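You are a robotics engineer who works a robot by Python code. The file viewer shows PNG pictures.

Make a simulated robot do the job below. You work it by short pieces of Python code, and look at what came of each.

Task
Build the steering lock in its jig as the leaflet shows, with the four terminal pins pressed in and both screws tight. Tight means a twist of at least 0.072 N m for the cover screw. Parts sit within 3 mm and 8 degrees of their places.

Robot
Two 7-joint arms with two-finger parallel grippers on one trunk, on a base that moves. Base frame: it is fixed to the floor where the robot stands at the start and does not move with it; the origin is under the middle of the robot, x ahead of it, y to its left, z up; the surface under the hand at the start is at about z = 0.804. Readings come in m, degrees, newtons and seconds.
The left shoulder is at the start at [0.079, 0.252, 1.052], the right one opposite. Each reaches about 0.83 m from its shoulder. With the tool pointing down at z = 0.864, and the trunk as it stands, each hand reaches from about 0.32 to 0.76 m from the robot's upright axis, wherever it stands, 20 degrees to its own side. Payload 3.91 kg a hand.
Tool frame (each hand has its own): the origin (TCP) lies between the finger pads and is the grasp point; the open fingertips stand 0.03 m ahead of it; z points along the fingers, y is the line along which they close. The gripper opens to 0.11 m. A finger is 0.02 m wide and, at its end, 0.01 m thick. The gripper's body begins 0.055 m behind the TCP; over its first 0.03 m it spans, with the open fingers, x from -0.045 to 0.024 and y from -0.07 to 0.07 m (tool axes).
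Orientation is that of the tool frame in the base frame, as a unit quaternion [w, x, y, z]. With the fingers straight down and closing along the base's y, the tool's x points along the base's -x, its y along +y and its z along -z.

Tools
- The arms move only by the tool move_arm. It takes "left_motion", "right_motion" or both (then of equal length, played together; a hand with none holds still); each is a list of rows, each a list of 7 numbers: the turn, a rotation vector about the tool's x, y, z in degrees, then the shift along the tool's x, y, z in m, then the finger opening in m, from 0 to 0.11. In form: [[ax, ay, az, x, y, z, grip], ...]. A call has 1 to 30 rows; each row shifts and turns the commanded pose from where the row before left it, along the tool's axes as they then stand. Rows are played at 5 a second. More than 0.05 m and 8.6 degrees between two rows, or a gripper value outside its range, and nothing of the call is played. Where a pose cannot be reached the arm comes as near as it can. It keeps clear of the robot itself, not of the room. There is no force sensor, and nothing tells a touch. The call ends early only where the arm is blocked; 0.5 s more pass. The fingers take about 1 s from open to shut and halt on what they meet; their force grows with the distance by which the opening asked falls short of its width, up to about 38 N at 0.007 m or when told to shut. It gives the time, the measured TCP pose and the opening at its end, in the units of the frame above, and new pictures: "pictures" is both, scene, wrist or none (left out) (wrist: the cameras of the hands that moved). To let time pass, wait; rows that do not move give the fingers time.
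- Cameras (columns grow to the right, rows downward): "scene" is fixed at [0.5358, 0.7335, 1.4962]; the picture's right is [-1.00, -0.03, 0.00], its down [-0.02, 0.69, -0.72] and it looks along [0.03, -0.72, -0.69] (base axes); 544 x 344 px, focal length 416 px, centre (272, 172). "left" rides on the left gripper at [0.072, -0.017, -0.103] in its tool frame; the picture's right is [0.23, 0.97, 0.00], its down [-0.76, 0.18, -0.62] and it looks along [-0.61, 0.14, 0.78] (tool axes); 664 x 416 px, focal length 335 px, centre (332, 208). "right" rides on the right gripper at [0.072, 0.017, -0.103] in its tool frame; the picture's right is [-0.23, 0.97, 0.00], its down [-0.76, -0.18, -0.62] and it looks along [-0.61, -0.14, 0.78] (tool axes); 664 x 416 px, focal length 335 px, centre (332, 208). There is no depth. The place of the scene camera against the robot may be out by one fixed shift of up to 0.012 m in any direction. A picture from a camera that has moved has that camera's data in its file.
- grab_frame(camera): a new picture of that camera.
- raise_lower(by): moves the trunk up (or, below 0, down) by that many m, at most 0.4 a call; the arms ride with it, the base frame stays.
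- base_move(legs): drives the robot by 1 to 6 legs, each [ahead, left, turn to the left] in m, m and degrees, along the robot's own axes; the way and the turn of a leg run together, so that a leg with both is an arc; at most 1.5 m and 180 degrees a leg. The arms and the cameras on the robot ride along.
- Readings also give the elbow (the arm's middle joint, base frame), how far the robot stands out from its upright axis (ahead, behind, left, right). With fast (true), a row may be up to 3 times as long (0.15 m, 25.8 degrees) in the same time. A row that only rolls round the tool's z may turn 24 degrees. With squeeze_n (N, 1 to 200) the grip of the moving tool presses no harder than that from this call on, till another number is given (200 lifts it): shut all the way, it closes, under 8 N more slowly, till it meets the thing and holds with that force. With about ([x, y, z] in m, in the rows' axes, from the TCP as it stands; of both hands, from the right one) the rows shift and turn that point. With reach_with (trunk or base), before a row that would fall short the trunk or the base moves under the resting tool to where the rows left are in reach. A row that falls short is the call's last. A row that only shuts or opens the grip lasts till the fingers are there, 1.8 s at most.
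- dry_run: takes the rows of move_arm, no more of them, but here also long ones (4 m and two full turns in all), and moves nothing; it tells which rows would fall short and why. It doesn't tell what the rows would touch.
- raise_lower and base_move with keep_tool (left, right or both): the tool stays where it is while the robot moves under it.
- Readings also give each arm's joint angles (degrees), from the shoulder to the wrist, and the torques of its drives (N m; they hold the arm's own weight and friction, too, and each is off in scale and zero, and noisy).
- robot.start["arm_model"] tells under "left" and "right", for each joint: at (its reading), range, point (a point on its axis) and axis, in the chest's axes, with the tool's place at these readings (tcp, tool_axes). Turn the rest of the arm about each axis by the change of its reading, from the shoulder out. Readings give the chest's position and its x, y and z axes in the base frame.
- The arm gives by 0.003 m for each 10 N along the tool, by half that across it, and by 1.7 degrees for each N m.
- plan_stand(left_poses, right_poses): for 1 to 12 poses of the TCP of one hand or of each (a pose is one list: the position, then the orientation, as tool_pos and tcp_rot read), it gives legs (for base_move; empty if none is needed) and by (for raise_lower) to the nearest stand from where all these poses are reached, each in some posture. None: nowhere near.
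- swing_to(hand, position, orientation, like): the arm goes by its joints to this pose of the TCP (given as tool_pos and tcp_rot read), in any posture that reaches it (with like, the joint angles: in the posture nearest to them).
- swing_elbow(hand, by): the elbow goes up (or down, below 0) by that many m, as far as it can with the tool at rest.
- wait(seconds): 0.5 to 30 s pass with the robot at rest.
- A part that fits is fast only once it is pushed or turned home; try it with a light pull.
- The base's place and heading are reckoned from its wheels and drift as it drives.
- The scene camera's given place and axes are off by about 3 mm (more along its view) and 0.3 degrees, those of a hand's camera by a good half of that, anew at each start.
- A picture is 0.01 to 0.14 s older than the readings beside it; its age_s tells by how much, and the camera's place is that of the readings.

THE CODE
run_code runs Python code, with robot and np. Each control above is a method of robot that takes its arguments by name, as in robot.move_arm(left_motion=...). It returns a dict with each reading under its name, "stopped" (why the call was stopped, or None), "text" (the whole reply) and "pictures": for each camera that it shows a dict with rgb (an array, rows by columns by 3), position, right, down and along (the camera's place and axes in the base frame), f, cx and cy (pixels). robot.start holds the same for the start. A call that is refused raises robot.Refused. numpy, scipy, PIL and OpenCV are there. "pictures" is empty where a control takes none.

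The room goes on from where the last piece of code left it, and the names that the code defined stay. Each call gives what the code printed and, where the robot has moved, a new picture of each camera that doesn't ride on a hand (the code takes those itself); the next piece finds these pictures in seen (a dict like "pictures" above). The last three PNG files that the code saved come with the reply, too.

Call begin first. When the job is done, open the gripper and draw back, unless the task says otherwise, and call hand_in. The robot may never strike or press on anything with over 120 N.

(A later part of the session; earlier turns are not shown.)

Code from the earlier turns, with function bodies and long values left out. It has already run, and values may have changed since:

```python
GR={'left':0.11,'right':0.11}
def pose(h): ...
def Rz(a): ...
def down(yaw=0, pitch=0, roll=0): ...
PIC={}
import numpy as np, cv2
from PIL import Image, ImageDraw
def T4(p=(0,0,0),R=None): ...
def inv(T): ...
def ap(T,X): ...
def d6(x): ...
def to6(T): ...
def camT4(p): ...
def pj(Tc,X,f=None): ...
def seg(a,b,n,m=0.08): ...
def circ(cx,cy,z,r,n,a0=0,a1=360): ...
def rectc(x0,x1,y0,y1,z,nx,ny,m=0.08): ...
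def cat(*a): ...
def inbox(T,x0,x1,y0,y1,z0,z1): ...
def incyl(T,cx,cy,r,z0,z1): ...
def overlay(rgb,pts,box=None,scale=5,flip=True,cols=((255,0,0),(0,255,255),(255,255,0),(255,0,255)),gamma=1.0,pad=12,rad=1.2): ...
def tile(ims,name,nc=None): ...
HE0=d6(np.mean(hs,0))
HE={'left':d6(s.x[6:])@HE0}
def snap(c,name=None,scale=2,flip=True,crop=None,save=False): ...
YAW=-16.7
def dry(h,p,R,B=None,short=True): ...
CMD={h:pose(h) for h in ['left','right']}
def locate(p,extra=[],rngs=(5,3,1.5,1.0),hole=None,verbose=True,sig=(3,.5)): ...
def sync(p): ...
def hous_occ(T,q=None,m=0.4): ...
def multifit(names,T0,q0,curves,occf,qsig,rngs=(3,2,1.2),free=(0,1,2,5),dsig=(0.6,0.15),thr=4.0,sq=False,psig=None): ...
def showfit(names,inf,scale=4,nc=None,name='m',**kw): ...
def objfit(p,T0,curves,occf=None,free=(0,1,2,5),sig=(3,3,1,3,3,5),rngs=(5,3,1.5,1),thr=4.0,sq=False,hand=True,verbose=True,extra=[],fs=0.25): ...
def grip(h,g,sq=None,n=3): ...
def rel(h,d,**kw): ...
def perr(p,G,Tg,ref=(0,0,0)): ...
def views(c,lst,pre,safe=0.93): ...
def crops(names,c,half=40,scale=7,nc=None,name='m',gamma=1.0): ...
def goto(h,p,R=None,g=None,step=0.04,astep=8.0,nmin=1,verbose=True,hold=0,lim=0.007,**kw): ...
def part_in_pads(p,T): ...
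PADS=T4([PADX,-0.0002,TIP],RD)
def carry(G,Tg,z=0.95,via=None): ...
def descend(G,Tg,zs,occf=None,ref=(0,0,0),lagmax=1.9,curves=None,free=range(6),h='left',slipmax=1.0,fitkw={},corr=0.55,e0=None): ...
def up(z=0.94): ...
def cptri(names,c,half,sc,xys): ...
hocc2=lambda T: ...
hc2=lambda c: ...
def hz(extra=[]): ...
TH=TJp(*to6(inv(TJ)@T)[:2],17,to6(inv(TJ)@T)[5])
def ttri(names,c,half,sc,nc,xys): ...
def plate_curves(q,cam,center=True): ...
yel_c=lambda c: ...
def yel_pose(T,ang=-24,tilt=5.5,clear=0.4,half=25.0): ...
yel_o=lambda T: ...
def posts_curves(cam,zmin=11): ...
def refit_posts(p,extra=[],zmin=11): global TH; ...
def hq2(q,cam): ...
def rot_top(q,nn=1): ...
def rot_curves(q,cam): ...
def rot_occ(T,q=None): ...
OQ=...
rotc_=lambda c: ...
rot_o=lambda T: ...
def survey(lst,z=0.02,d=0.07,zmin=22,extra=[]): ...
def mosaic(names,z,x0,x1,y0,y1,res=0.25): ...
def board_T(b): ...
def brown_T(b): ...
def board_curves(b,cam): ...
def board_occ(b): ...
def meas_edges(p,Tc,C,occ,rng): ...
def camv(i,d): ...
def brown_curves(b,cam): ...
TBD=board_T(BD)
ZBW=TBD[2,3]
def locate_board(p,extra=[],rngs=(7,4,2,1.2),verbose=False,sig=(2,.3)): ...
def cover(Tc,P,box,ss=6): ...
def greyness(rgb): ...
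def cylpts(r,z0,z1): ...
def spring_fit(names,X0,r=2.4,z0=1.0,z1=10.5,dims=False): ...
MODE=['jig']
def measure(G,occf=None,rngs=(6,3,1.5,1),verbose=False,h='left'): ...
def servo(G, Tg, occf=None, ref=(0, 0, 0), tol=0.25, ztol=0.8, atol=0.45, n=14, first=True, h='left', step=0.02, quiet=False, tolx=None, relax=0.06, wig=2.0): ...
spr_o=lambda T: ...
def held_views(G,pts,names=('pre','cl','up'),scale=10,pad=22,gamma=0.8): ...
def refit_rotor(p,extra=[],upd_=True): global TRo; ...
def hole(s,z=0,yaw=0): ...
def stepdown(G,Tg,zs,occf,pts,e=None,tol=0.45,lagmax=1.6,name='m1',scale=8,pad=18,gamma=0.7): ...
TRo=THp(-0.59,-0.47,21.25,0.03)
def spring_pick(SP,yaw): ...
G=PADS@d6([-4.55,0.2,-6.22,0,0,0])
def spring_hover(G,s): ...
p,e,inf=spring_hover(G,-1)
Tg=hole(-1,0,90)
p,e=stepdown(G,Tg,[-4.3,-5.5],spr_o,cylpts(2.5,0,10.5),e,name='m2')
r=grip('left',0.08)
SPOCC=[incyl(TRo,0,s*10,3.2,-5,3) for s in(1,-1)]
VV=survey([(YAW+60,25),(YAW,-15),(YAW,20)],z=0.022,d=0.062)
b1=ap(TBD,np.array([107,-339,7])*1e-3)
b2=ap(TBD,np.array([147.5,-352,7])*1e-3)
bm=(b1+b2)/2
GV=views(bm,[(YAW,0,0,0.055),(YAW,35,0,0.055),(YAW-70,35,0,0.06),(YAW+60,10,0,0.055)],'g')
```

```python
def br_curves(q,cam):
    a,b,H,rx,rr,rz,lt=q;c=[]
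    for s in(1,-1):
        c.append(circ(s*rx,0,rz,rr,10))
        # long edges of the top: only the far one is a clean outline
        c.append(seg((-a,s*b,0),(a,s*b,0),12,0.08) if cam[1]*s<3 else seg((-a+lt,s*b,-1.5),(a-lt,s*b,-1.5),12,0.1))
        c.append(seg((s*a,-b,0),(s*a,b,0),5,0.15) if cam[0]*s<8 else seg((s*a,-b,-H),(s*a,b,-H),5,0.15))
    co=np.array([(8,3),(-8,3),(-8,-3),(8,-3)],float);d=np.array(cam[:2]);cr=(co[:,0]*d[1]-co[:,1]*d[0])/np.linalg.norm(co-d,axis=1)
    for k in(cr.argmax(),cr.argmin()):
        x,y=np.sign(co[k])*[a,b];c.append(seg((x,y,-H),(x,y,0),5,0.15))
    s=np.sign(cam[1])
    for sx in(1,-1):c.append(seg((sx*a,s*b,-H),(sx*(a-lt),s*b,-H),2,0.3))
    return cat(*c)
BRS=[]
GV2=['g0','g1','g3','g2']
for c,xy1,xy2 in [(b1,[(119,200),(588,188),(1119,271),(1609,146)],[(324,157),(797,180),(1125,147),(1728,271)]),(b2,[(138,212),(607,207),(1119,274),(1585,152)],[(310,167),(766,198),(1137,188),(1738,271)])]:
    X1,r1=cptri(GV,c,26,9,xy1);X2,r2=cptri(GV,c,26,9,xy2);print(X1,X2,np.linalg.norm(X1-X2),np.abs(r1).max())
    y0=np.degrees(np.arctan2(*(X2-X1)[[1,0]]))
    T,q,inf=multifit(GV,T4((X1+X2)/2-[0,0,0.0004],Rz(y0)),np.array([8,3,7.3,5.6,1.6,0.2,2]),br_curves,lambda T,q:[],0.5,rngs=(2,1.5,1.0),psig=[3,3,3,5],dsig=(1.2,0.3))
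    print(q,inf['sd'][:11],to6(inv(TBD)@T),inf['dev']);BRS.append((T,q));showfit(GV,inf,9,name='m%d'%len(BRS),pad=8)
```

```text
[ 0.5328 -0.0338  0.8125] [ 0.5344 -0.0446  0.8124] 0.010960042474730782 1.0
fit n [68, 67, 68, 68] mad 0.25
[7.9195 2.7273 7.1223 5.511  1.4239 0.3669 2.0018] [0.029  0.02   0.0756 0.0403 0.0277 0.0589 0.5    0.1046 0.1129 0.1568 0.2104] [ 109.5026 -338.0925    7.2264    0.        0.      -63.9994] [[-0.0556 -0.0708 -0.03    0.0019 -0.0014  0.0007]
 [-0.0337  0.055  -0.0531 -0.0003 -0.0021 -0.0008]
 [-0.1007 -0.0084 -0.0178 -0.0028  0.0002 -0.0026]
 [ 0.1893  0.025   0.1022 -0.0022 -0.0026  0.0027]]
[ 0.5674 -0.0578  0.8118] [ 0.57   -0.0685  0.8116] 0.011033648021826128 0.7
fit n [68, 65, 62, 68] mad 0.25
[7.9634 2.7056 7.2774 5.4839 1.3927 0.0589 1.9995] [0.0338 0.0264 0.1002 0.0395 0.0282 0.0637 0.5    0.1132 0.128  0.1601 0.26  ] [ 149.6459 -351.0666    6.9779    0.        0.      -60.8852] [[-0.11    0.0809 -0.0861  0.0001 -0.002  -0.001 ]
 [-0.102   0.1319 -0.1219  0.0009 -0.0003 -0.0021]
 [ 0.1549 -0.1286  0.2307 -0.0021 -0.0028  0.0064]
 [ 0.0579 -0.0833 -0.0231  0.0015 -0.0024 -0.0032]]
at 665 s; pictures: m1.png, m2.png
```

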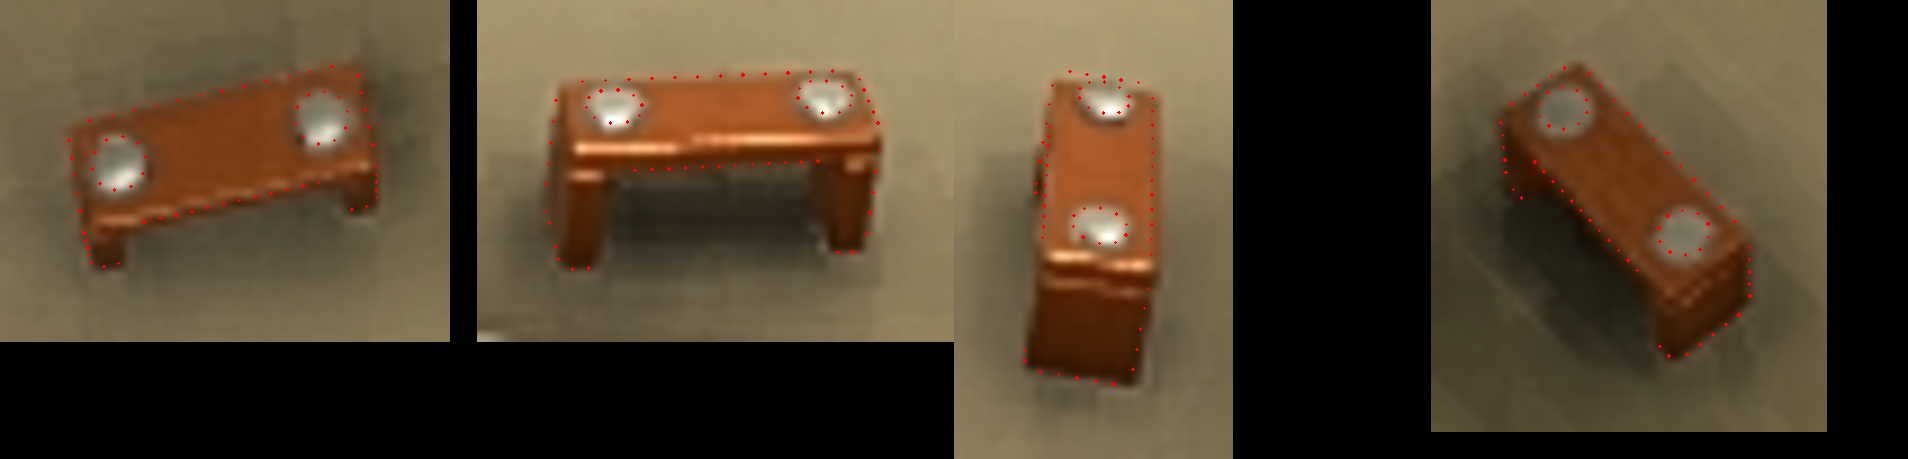

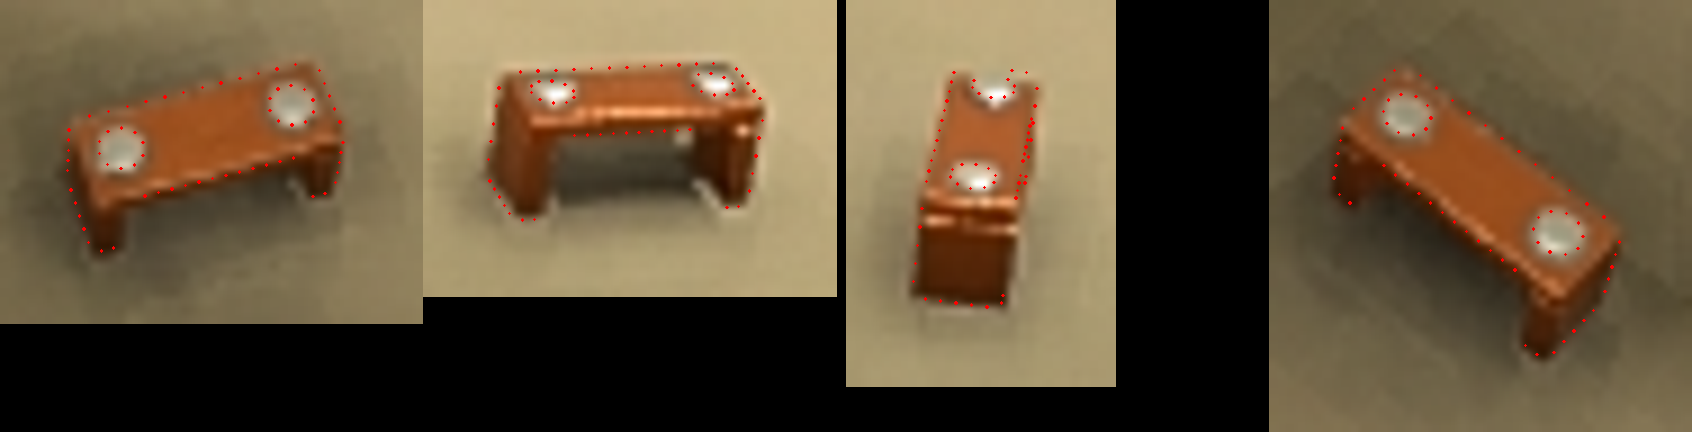

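```python
BRQ=np.array([7.94,2.72,7.15,5.5,1.41,0.25,2.0]);brc_=lambda c:br_curves(BRQ,c)
br_o=lambda T:[inbox(T,-8.6,8.6,-3.4,3.4,-7.6,1.2)]
def bridge_pick(T):
    MODE[0]='board'
    T=T.copy();T[2,3]=ZBW+0.00712
    Gp=PADS@d6([-2.0,0,3.5,0,0,-90]);GR['left']=0.022
    carry(Gp,T,0.91)
    p=measure(None);sync(p)
    p,e=servo(Gp,T@T4([0,0,0.02]),br_o,tol=1,quiet=True)
    T,inf=objfit(p,T,brc_,None,free=(0,1,5),sig=(.5,.5,.3,1,1,1),rngs=(2,1.2))
    p,e=servo(Gp,T@T4([0,0,0.006]),br_o,tol=0.7,quiet=True)
    p,e=servo(Gp,T,br_o,tol=0.35,tolx=0.9,ztol=0.5,n=20,quiet=True,wig=1.0)
    print('sd',p['inf']['sd'])
    T,inf=objfit(p,T,brc_,None,free=(0,1,5),sig=(.5,.5,.3,1,1,1),rngs=(2,1.2));print('in pads',part_in_pads(p,T))
    G=inv(p['Tt'])@T;ims=[overlay(p['rgb'],[inf['uv']],scale=10,pad=16,gamma=0.8)]
    grip('left',0.0,sq=7,n=5)
    rel('left',(0,0,4),hold=1,nmin=2,verbose=False);rel('left',(0,0,36),hold=1,step=0.015,verbose=False)
    p=snap('left','a');T,inf=objfit(p,p['Tt']@G,brc_,None,free=(0,1,2,3,4,5),sig=(1,1,.15,2,2,2),rngs=(2.5,1.5,1));print('in pads',part_in_pads(p,T),p['grip'])
    tile(ims+[overlay(p['rgb'],[inf['uv']],scale=10,pad=16,gamma=0.8)],'m1')
    return inv(p['Tt'])@T,G
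G,G0=bridge_pick(BRS[0][0])
```

```text
servo 0 [-0.47 -0.38 -0.63 -0.07  0.35  0.19] n 191 mad 0.12
objfit [-0.13  0.28 -0.17] sd [0.04 0.03 0.41] n [68] mad 0.31
 servo 2 [-0.41 -0.1  -0.49  0.1  -0.09 -0.16] n 185 mad 0.12
 servo 0 [-0.54  0.03  0.12  0.14 -0.06 -0.15] n 182 mad 0.13
sd [0.0566 0.0254 0.0964 0.0339 0.0865 0.0179]
objfit [ 0.15  0.04 -0.03] sd [0.04 0.03 0.39] n [68] mad 0.41
in pads [ -1.487   -0.4077   3.3757  -0.1651   0.012  -89.875 ]
grip 0.0157 None
objfit [-0.32 -0.28  0.   -0.89  0.98 -0.27] sd [0.09 0.09 0.15 1.1  1.25 0.82] n [37] mad 0.13
in pads [ -1.7683  -0.0846   3.3799  -0.0974   1.4777 -90.1411] 0.0157
at 675 s; pictures: scene, m1.png
```

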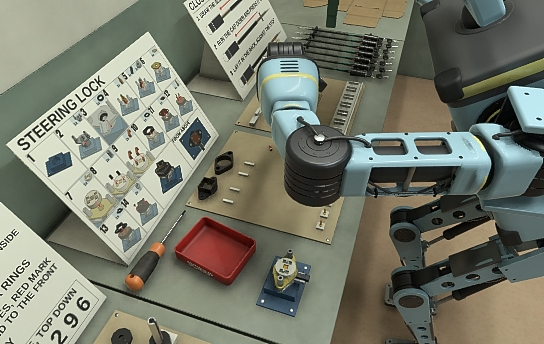

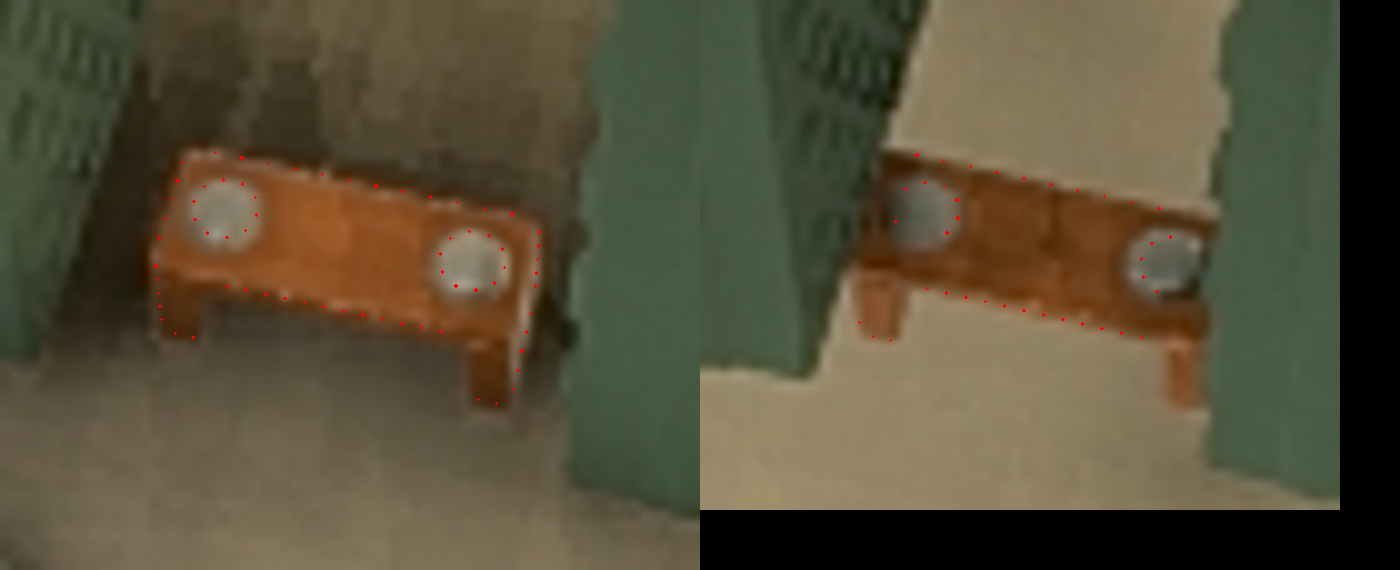

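```python
def bridge_hover(G,s):
    MODE[0]='jig'
    carry(G,hole(s),0.93)
    p=measure(G,br_o,rngs=(9,5,3,1.5,1));sync(p)
    p,e=servo(G,hole(s,24),br_o,tol=1,quiet=True)
    refit_rotor(p,br_o(p['Tt']@G))
    p,e=servo(G,hole(s,9.0),br_o,ref=(0,0,-7),tol=0.2,tolx=0.3,n=25,quiet=True,ztol=0.8,wig=1.5)
    inf=refit_rotor(p,br_o(p['Tt']@G),False)
    tile([overlay(p['rgb'],[inf['uv'],pj(p['Tc'],ap(p['Tt']@G,rectc(-8,8,-2.75,2.75,-7.15,4,3,0)[:,0]))],scale=9,pad=15,gamma=0.8)],'m1')
    return p,e
G=PADS@d6([-1.72,0.1,3.38,0,0,-90])
p,e=bridge_hover(G,1)
```

```text
WEAK LOCATE 0.5471003926614476 [54]
left at [0.523  0.3293 0.8987] err mm [ -6.4   1.7 -11.4] rot err [ 0.46 -1.37  0.58] grip 0.0157 t 679.9
Traceback (most recent call last):
  File "code92", line 13, in <module>
    p,e=bridge_hover(G,1)
        ~~~~~~~~~~~~^^^^^
  File "code92", line 6, in bridge_hover
    p,e=servo(G,hole(s,24),br_o,tol=1,quiet=True)
        ~~~~~^^^^^^^^^^^^^^^^^^^^^^^^^^^^^^^^^^^^
  File "code79", line 12, in servo
    if first: goto(h,Tt[:3,3],Tt[:3,:3],hold=1,verbose=False,step=step)
              ~~~~^^^^^^^^^^^^^^^^^^^^^^^^^^^^^^^^^^^^^^^^^^^^^^^^^^^^^
  File "code40", line 22, in goto
    if bad: raise RuntimeError('off target')
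            ^^^^^^^^^^^^^^^^^^^^^^^^^^^^^^^^
RuntimeError: off target
at 680 s; pictures: scene
```

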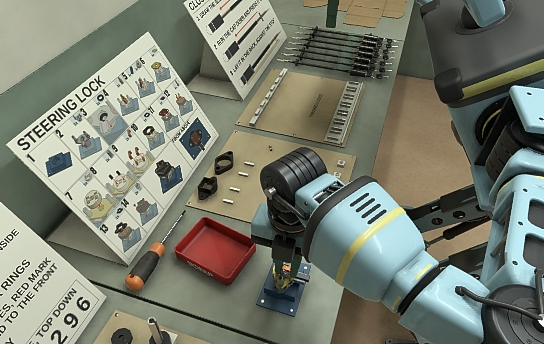

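```python
RO=np.array([0.0,0.0,0.0])
def measure(G,occf=None,rngs=(6,3,1.5,1),verbose=False,h='left'):
    p0=snap(h,'a');best=None
    Trd=T4(p0['tp']+RO,p0['tR']);Tcam=camT4(p0)@inv(HE0 if h=='left' else HE0R)
    for k,T in enumerate([p0['Tt'],Trd,T4(Tcam[:3,3]+RO,Tcam[:3,:3]),p0['Tt']]):
        p=dict(p0);p['Tt']=T;p['Tc']=T@HE[h];ex=occf(T@G) if occf else []
        rg=rngs if k<3 else (3,2,1.5,1)
        if MODE[0]=='jig': locate(p,extra=ex,rngs=rg,verbose=verbose,sig=(2,.3))
        else: locate_board(p,extra=ex,verbose=verbose)
        d=to6(inv(Trd)@p['Tt']);p['good']=p['inf']['mad']<0.27 and p['inf']['n'][0]>=45 and np.linalg.norm(d[:3])<5.5 and np.linalg.norm(d[3:])<1.0
        if best is None or p['good'] or p['inf']['mad']<best['inf']['mad']:best=p
        if p['good']:break
    PIC['a']=best
    if not best['good']:
        print('BAD LOCATE',best['inf']['mad'],best['inf']['n'],to6(inv(Trd)@best['Tt']));raise RuntimeError('locate')
    return best
CMD['left']=pose('left')
p=measure(G,br_o,verbose=True);sync(p);print(perr(p,G,hole(1)))
rel('left',(0,0,10),hold=1,verbose=False)
p=measure(G,br_o,verbose=True);sync(p)
T,inf=objfit(p,p['Tt']@G,brc_,None,free=(0,1,2,3,4,5),sig=(1,1,.15,2,2,2),rngs=(2.5,1.5,1));print('in pads',part_in_pads(p,T),p['grip'])
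tile([overlay(p['rgb'],[inf['uv'],pj(p['Tc'],p['C'][p['inf']['ms'][0][0],0])],scale=5,pad=15,gamma=0.8)],'m1')
```

```text
locate [ 0.73 -0.18 -1.47  0.01  0.01 -0.11] n [88] mad 0.14 sd [0.05 0.05 0.15 0.13 0.11 0.06]
[-5.2213  0.2428 11.105   0.8377 -1.1672  0.4637]
locate [-0.38  0.61  0.33 -0.08 -0.05  0.03] n [78] mad 0.14 sd [0.05 0.05 0.16 0.18 0.12 0.06]
objfit [-0.46 -0.16  0.03  0.59  0.13  0.71] sd [0.07 0.09 0.15 1.02 1.68 0.91] n [39] mad 0.31
in pads [ -1.8825   0.5583   3.4106   0.5649  -0.3613 -89.2903] 0.0157
at 681 s; pictures: scene, m1.png
```

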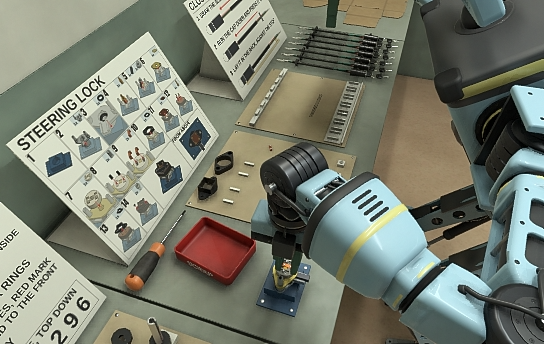

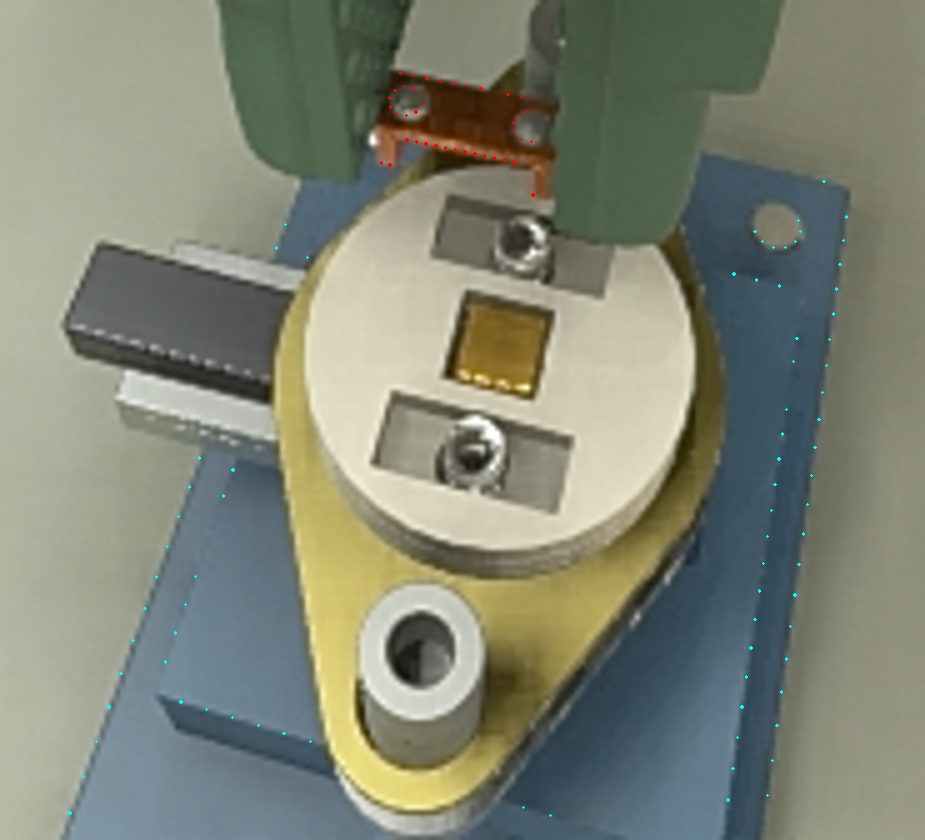

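```python
def bridge_hover(G,s):
    MODE[0]='jig'
    p,e=servo(G,hole(s,20),br_o,tol=1,quiet=True)
    refit_rotor(p,br_o(p['Tt']@G))
    p,e=servo(G,hole(s,9.0),br_o,ref=(0,0,-7),tol=0.2,tolx=0.3,n=25,quiet=True,ztol=0.8,wig=1.5)
    inf=refit_rotor(p,br_o(p['Tt']@G),False)
    tile([overlay(p['rgb'],[inf['uv'],pj(p['Tc'],ap(p['Tt']@G,rectc(-8,8,-2.75,2.75,-7.15,4,3,0)[:,0]))],scale=9,pad=15,gamma=0.8)],'m1')
    return p,e
G=PADS@d6([-1.75,0.15,3.38,0,0,-90])
p,e=bridge_hover(G,1)
```

```text
servo 0 [ 0.35  0.31 -0.34  0.29  0.17  0.44] n 82 mad 0.12
rotor in housing [-0.92 -0.65 21.25  0.    0.    0.2 ] [93] [0.02 0.02 0.2 ] mad 0.13
 servo 11 [-0.18  0.02  0.35  0.01  0.13 -0.04] n 73 mad 0.14
rotor in housing [-0.77 -0.79 21.25  0.    0.    0.26] [83] [0.03 0.02 0.22] mad 0.14
at 690 s; pictures: scene, m1.png
```

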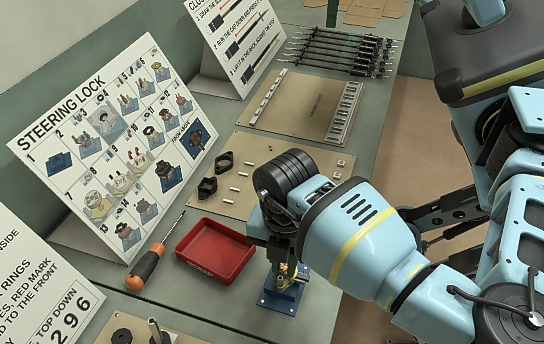

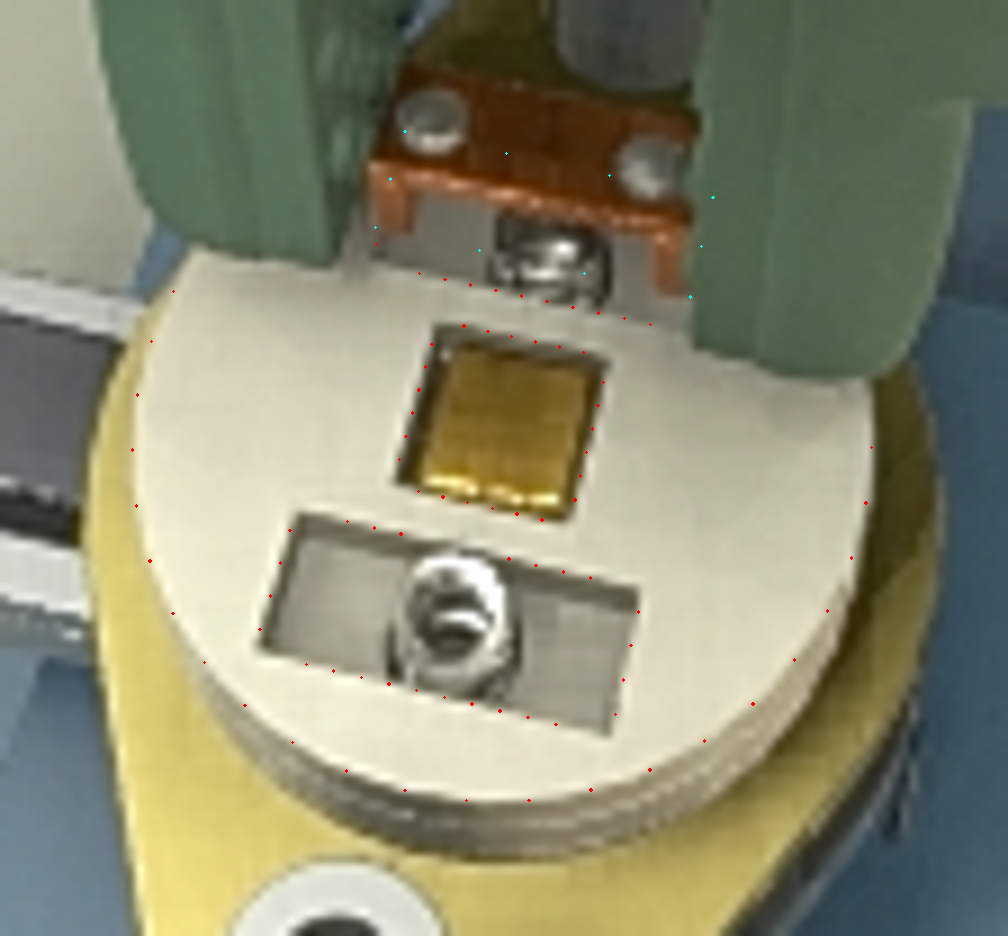

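```python
LOCAL=[None]
_measure=measure
def measure(G,occf=None,rngs=(6,3,1.5,1),verbose=False,h='left'):
    p=_measure(G,occf,rngs,verbose,h)
    if LOCAL[0] is not None and MODE[0]=='jig':
        T0,cv,oc=LOCAL[0]
        T,inf=objfit(p,T0,cv,None,free=(0,1),sig=(.6,.6,1,1,1,1),extra=oc+(occf(p['Tt']@G) if occf else []),rngs=(2.2,1.2),verbose=False)
        if inf['n'][0]>=14 and inf['mad']<0.4:
            S=T4(T0[:3,3]-T[:3,3]);p['Tc']=S@p['Tc'];p['Tt']=S@p['Tt']
        else: print('local weak',inf['n'],inf['mad'])
        p['linf']=inf;p['lshift']=(T[:3,3]-T0[:3,3])*1e3
    return p
LOCAL[0]=(TRo,lambda c:rot_top(OQ),hous_occ(TH)[3:]+SPOCC)
brpts=rectc(-8,8,-2.75,2.75,0,4,3,0)[:,0]
def bridge_in(G,s):
    p,e=servo(G,hole(s,8.6),br_o,ref=(0,0,-7),tol=0.2,tolx=0.35,n=25,quiet=True,ztol=0.7,wig=1.5,first=False)
    for k in range(6):
        p,e=descend(G,hole(s),[6.3],br_o,ref=(0,0,-7),curves=brc_,free=(0,1,3,4),corr=0)
        if e[2]<6.85 and abs(e[0])<0.6 and abs(e[1])<0.8 and np.abs(to6(inv(p['Tt']@G)@p['part'])[:2]).max()<0.6:break
        print('retry');p,e=servo(G,hole(s,8.6),br_o,ref=(0,0,-7),tol=0.2,tolx=0.35,n=25,quiet=True,ztol=0.7,wig=1.5)
        if k==2: raise RuntimeError('no entry')
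    p,e=stepdown(G,hole(s),[5.0,4.0],br_o,brpts,e,name='m1',scale=9)
    return p,e
p,e=bridge_in(G,1)
```

```text
servo 7 [ 0.04 -0.1   0.38 -0.11  0.15 -0.03] n 79 mad 0.13
 z cmd 6.3 is [-0.77  0.25  6.94 -0.04  0.09 -0.04] lag 0.64 slip [0. 0. 0. 0. 0. 0.] mad 9.00 tq [10.89, 0.69, 7.76, 0.91]
retry
 servo 8 [ 0.2   0.08  0.44 -0.04  0.12 -0.04] n 76 mad 0.15
 z cmd 6.3 is [ 0.38 -0.03  6.12 -0.    0.07 -0.02] lag -0.18 slip [0. 0. 0. 0. 0. 0.] mad 9.00 tq [11.01, 1.34, 7.92, 1.43]
 z cmd 5.0 is [ 0.32  0.02  5.    0.08  0.02 -0.05] lag 0.00  tq [10.92, 0.98, 7.62, 1.12]
 z cmd 4.0 is [ 0.33  0.11  3.77  0.12  0.03 -0.08] lag -0.23  tq [10.42, 0.83, 7.33, 1.2]
at 704 s; pictures: scene, m1.png
```

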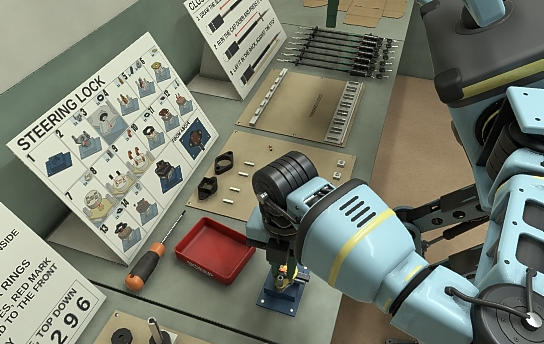

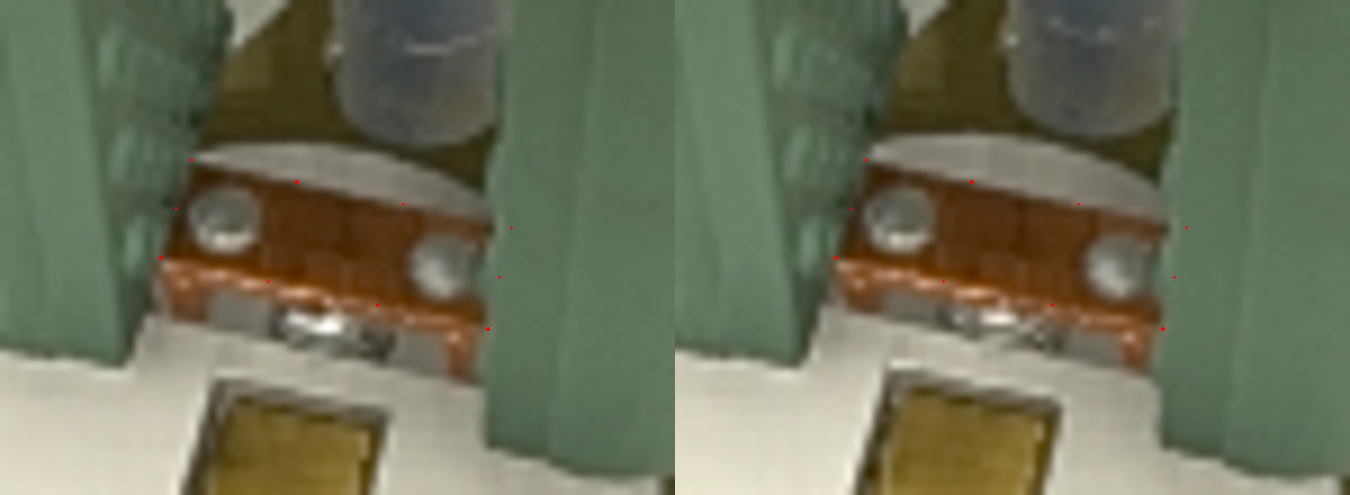

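```python
def bridge_release(G,s):
    grip('left',0.0205)
    rel('left',(0,0,7),hold=1,step=0.004,verbose=False)
    SPOCC.append(br_o(hole(s,3.3))[0]);LOCAL[0]=(TRo,lambda c:rot_top(OQ),hous_occ(TH)[3:]+SPOCC)
    rel('left',(0,0,20),hold=1,step=0.01,verbose=False)
    r=grip('left',0.05);assert r['left_grip_width']>0.045
    p=measure(None);sync(p)
    T,inf=objfit(p,hole(s,3.3),lambda c:cat(rectc(-7.94,7.94,-2.72,2.72,0,10,4,0.15),circ(5.5,0,.25,1.41,10),circ(-5.5,0,.25,1.41,10)),None,free=(0,1,2,5),sig=(.5,.3,1,1,1,2),rngs=(2.5,1.5,1));print('bridge',to6(inv(hole(s))@T))
    tile([overlay(p['rgb'],[inf['uv']],scale=7,pad=45)],'m0')
bridge_release(G,1)
up(0.92)
G,G0=bridge_pick(BRS[1][0])
```

```text
grip 0.0218 None
grip 0.0497 None
objfit [ 0.57 -0.07  0.1  -0.56] sd [0.08 0.22 0.52 0.52] n [48] mad 0.31
bridge [ 0.5697 -0.0669  3.4     0.      0.     -0.5608]
 servo 1 [ 0.34  0.78  0.37  0.07 -0.16  0.15] n 123 mad 0.12
objfit [-0.19 -0.05  1.06] sd [0.04 0.03 0.36] n [68] mad 0.21
 servo 7 [-0.16 -0.15  0.49 -0.07  0.24 -0.11] n 103 mad 0.12
 servo 1 [-0.03 -0.1  -0.05  0.11 -0.26 -0.1 ] n 99 mad 0.14
sd [0.0898 0.0534 0.2557 0.0777 0.1661 0.0232]
objfit [ 0.12  0.19 -0.39] sd [0.04 0.03 0.35] n [67] mad 0.28
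in pads [ -1.729   -0.0518   3.546   -0.1888   0.2506 -90.2938]
grip 0.0158 None
objfit [-0.47 -0.36  0.    0.11 -0.93 -0.24] sd [0.12 0.09 0.15 0.84 1.74 0.95] n [40] mad 0.28
in pads [ -2.0889   0.4219   3.5516  -0.8421  -0.565  -90.5324] 0.0158
at 724 s; pictures: scene, m0.png, m1.png
```

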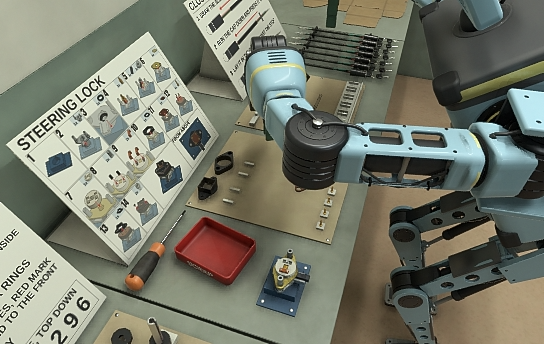

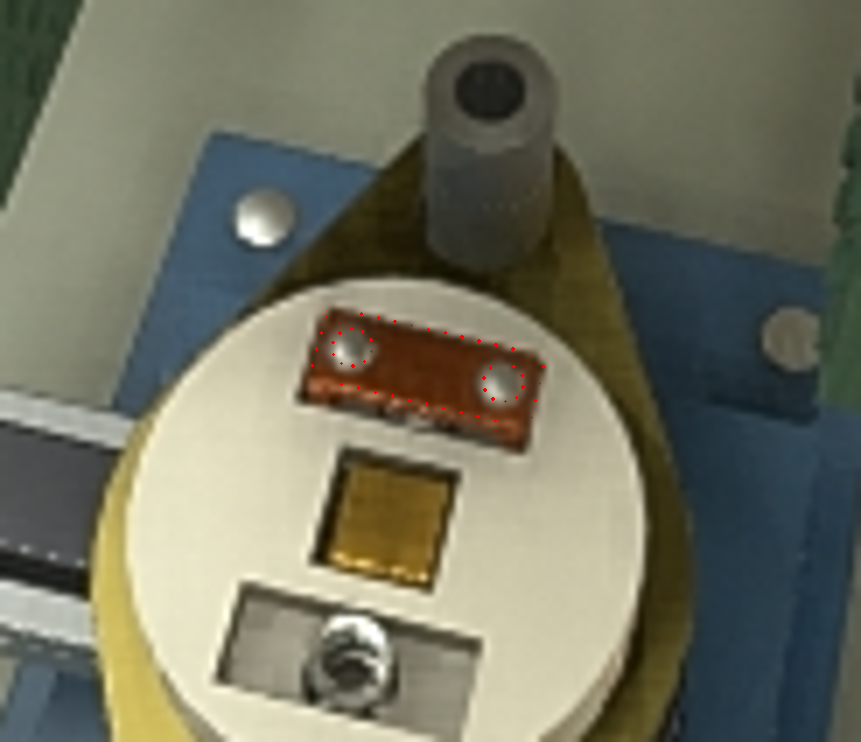

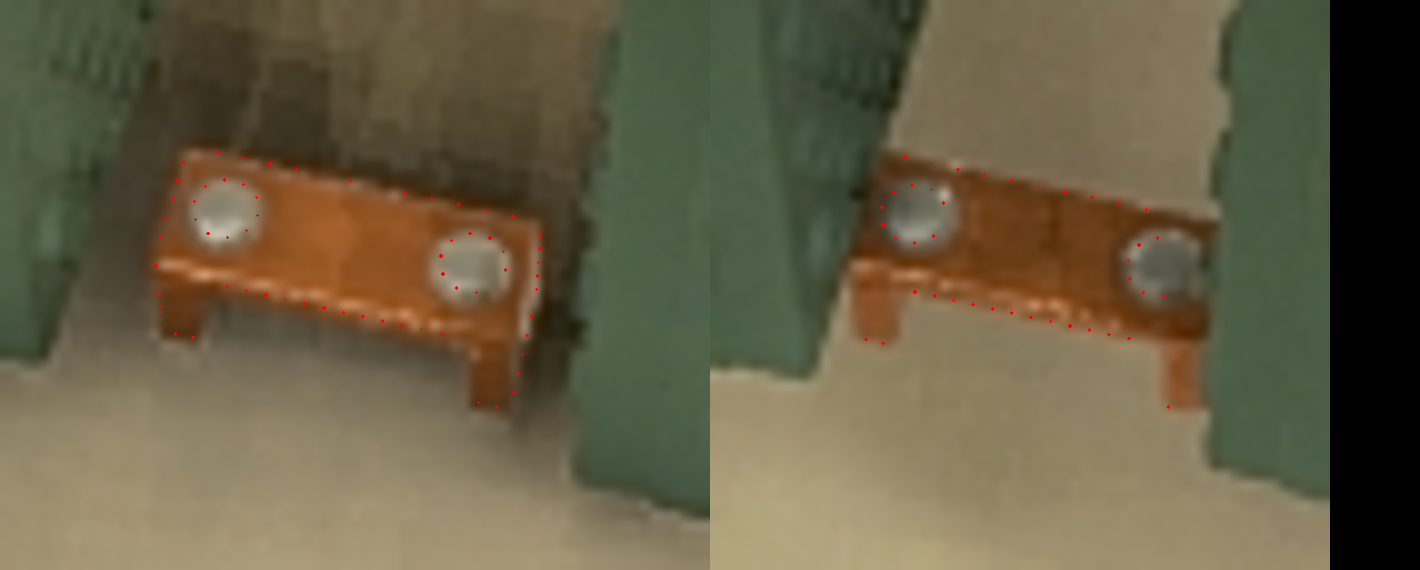

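```python
G=PADS@d6([-2.0,0.17,3.55,0,0,-90]);MODE[0]='jig'
carry(G,hole(-1),0.93)
p,e=servo(G,hole(-1,24),br_o,tol=1,quiet=True)
p,e=servo(G,hole(-1,10),br_o,tol=1,quiet=True);print(p['lshift'],p['linf']['n'])
im=overlay(p['rgb'],[p['linf']['uv']],scale=8,pad=15);im.save('m0.png')
p,e=bridge_in(G,-1)
```

```text
local weak [30] 0.43993138088282396
local weak [29] 0.6643320538646351
 servo 1 [ 0.58  0.51  0.   -0.22  0.01  0.16] n 85 mad 0.15
 servo 0 [-0.77  0.28  0.63  0.09  0.1   0.16] n 81 mad 0.15
[ 0.1869 -0.0431  0.    ] [27]
local weak [27] 0.483752618254758
local weak [29] 0.5688992185729921
 servo 14 [-0.25 -0.02  0.09  0.18  0.1   0.19] n 110 mad 0.14
 z cmd 6.3 is [-0.63  0.95  6.49  0.13  0.34  0.24] lag 0.19 slip [0. 0. 0. 0. 0. 0.] mad 9.00 tq [11.14, 1.43, 8.03, 1.55]
retry
 servo 18 [-0.25 -0.03 -0.43  0.15  0.15  0.24] n 110 mad 0.13
 z cmd 6.3 is [-0.02  0.03  6.2   0.15  0.1   0.22] lag -0.10 slip [0. 0. 0. 0. 0. 0.] mad 9.00 tq [10.47, 1.37, 7.43, 1.3]
 z cmd 5.0 is [0.03 0.18 3.99 0.1  0.26 0.22] lag -1.01  tq [11.36, 1.57, 7.97, 2.21]
 z cmd 4.0 is [-0.04  0.11  4.01  0.15  0.01  0.21] lag 0.01  tq [10.6, 1.66, 7.93, 1.15]
at 756 s; pictures: scene, m0.png, m1.png
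```

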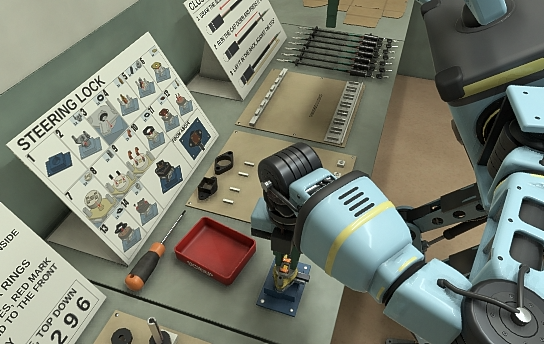

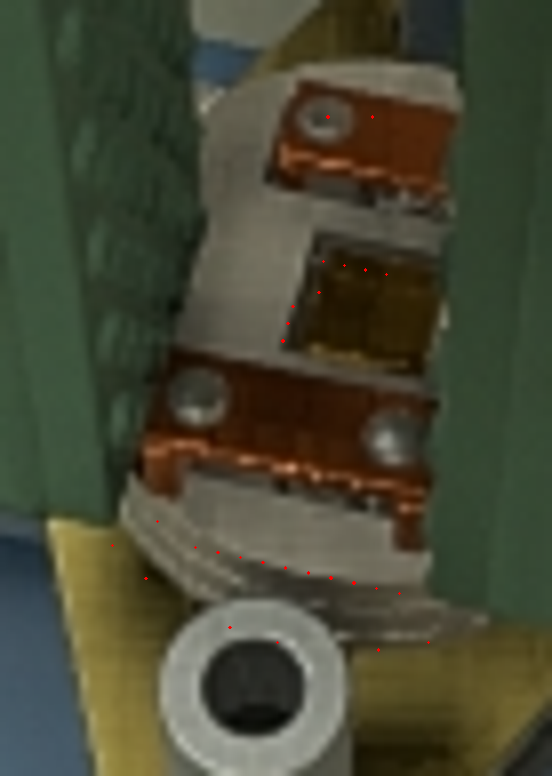

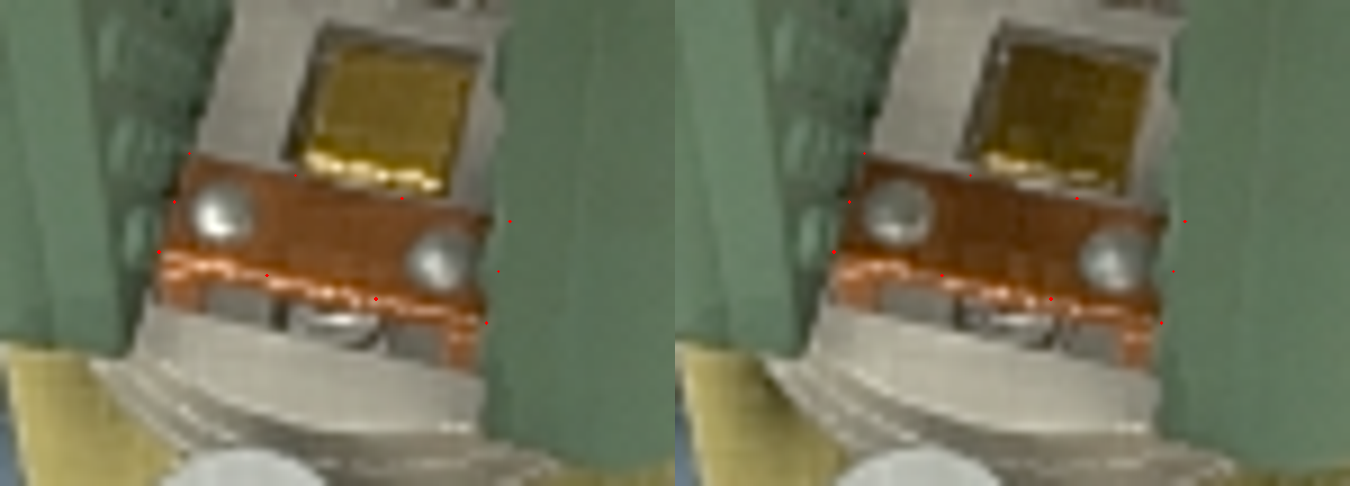

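```python
import inspect
print(pose('left'), GR, CMD)
```

```text
(array([0.5238, 0.3098, 0.8894]), array([[-0.2662, -0.9639, -0.0008],
       [-0.9639,  0.2661,  0.0044],
       [-0.004 ,  0.002 , -1.    ]])) {'left': 0.0, 'right': 0.11} {'left': (array([0.5236, 0.3086, 0.8899]), array([[-0.2683, -0.9633, -0.0017],
       [-0.9633,  0.2683,  0.0033],
       [-0.0027,  0.0025, -1.    ]])), 'right': (array([ 0.4317, -0.1913,  1.1234]), array([[-0.9902,  0.1396,  0.0001],
       [ 0.1396,  0.9902,  0.002 ],
       [ 0.0001,  0.002 , -1.    ]]))}
at 756 s; pictures: none, as the robot has not moved
```

```python
bridge_release(G,-1)
Image.fromarray(snap('left','a')['rgb']).save('m1.png')
```

```text
grip 0.0206 None
grip 0.0497 None
objfit [-0.19 -0.04  0.08 -0.01] sd [0.09 0.22 0.52 0.48] n [47] mad 0.23
bridge [-0.1884 -0.0439  3.3839  0.      0.     -0.0077]
at 760 s; pictures: scene, m0.png, m1.png
```

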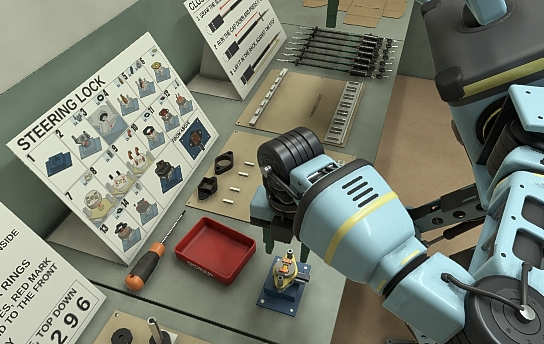

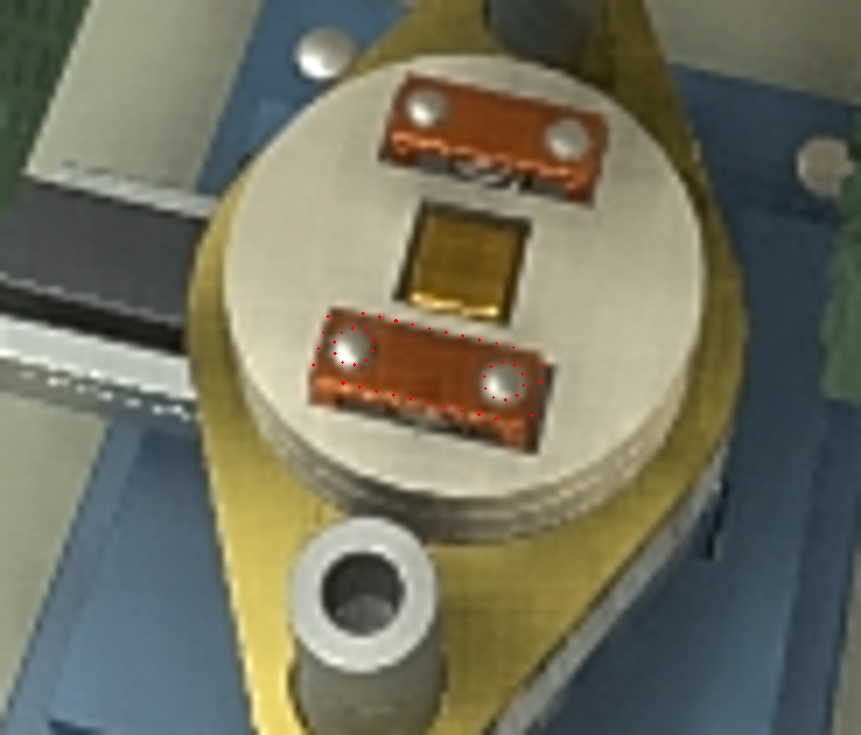

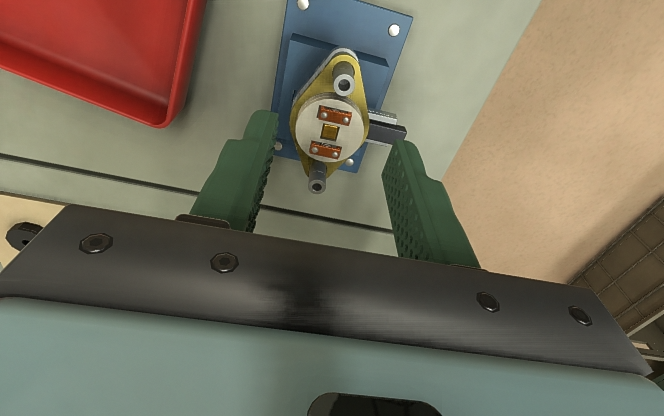

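```python
LOCAL[0]=None
grip('left',0.07)
up(0.96)
cS=ap(TBD,np.array([237,-260,8])*1e-3);cC=ap(TBD,np.array([237,-170,8])*1e-3);print(cS,cC)
for yw in (YAW,YAW+90,YAW-90,YAW+180):
    print(yw,dry('left',cS+[0,0,0.07],down(yw)))
```

```text
grip 0.0698 None
[ 0.6784 -0.0015  0.8124] [0.7044 0.0847 0.8124]
-16.7 every row is in reach
73.3 every row is in reach
-106.7 left hand would fall short: row 3, 4, 5, 6, 7, 8, 9, 10, 11, 12 (row 3: joint 7 at its end (1 is at the shoulder); short by 0.006 m and 3.0 degrees; another posture of the arm reaches the last pose; with reach_with the robot looks for a place from which the ro
163.3 left hand would fall short: row 4, 5, 6 (row 4: joint 3, 7 at its end (1 is at the shoulder); short by 0.029 m and 8.0 degrees; another posture of the arm reaches the last pose; with reach_with the robot looks for a place from which the rows are in reach)
at 762 s; pictures: scene
```

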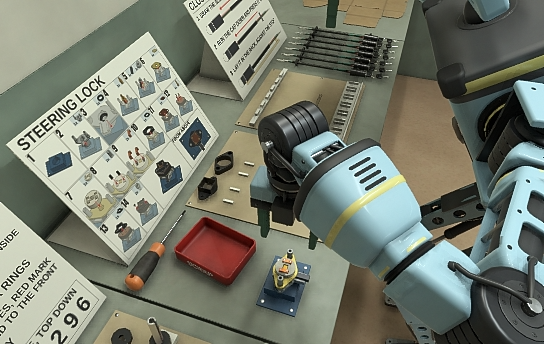

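```python
MODE[0]='board'
grip('left',0.09)
goto('left',[cS[0]-0.01,cS[1]+0.03,0.96],down(YAW),verbose=False)
def bviews(c,lst,pre):
    out=[]
    for i,(y,pt,d) in enumerate(lst):
        R=down(y,pt);goto('left',np.array(c)-R@np.array([0,0,d]),R,hold=1,verbose=False)
        try:
            p=measure(None,verbose=True);sync(p)
        except RuntimeError as ex:
            p=snap('left','a')
        PIC[pre+str(i)]=p;out.append(pre+str(i))
    return out
SPV=bviews(cS,[(YAW,0,0.075),(YAW+45,0,0.075),(YAW-40,0,0.075),(YAW,15,0.075)],'sp')
crops(SPV,cS,half=75,scale=4,nc=2,name='m0',gamma=0.55)
Image.fromarray(PIC['sp0']['rgb']).rotate(180).resize((1328,832),Image.LANCZOS).save('m1.png')
```

```text
grip 0.0901 None
board [ 0.01 -0.73  1.92  0.04 -0.01 -0.55] n [96] mad 0.10 sd [0.22 0.1  0.07 0.04 0.14 0.03]
board [-0.01  0.34 -1.41 -0.2  -0.08  0.19] n [91] mad 0.07 sd [0.2  0.06 0.18 0.07 0.14 0.05]
board [-0.35  0.61 -0.53  0.2   0.07 -0.17] n [48] mad 0.06 sd [0.18 0.12 0.13 0.06 0.1  0.08]
board [ 0.25  0.08  0.13 -0.22 -0.15  0.33] n [106] mad 0.15 sd [0.15 0.07 0.04 0.03 0.11 0.03]
at 773 s; pictures: scene, m0.png, m1.png
```

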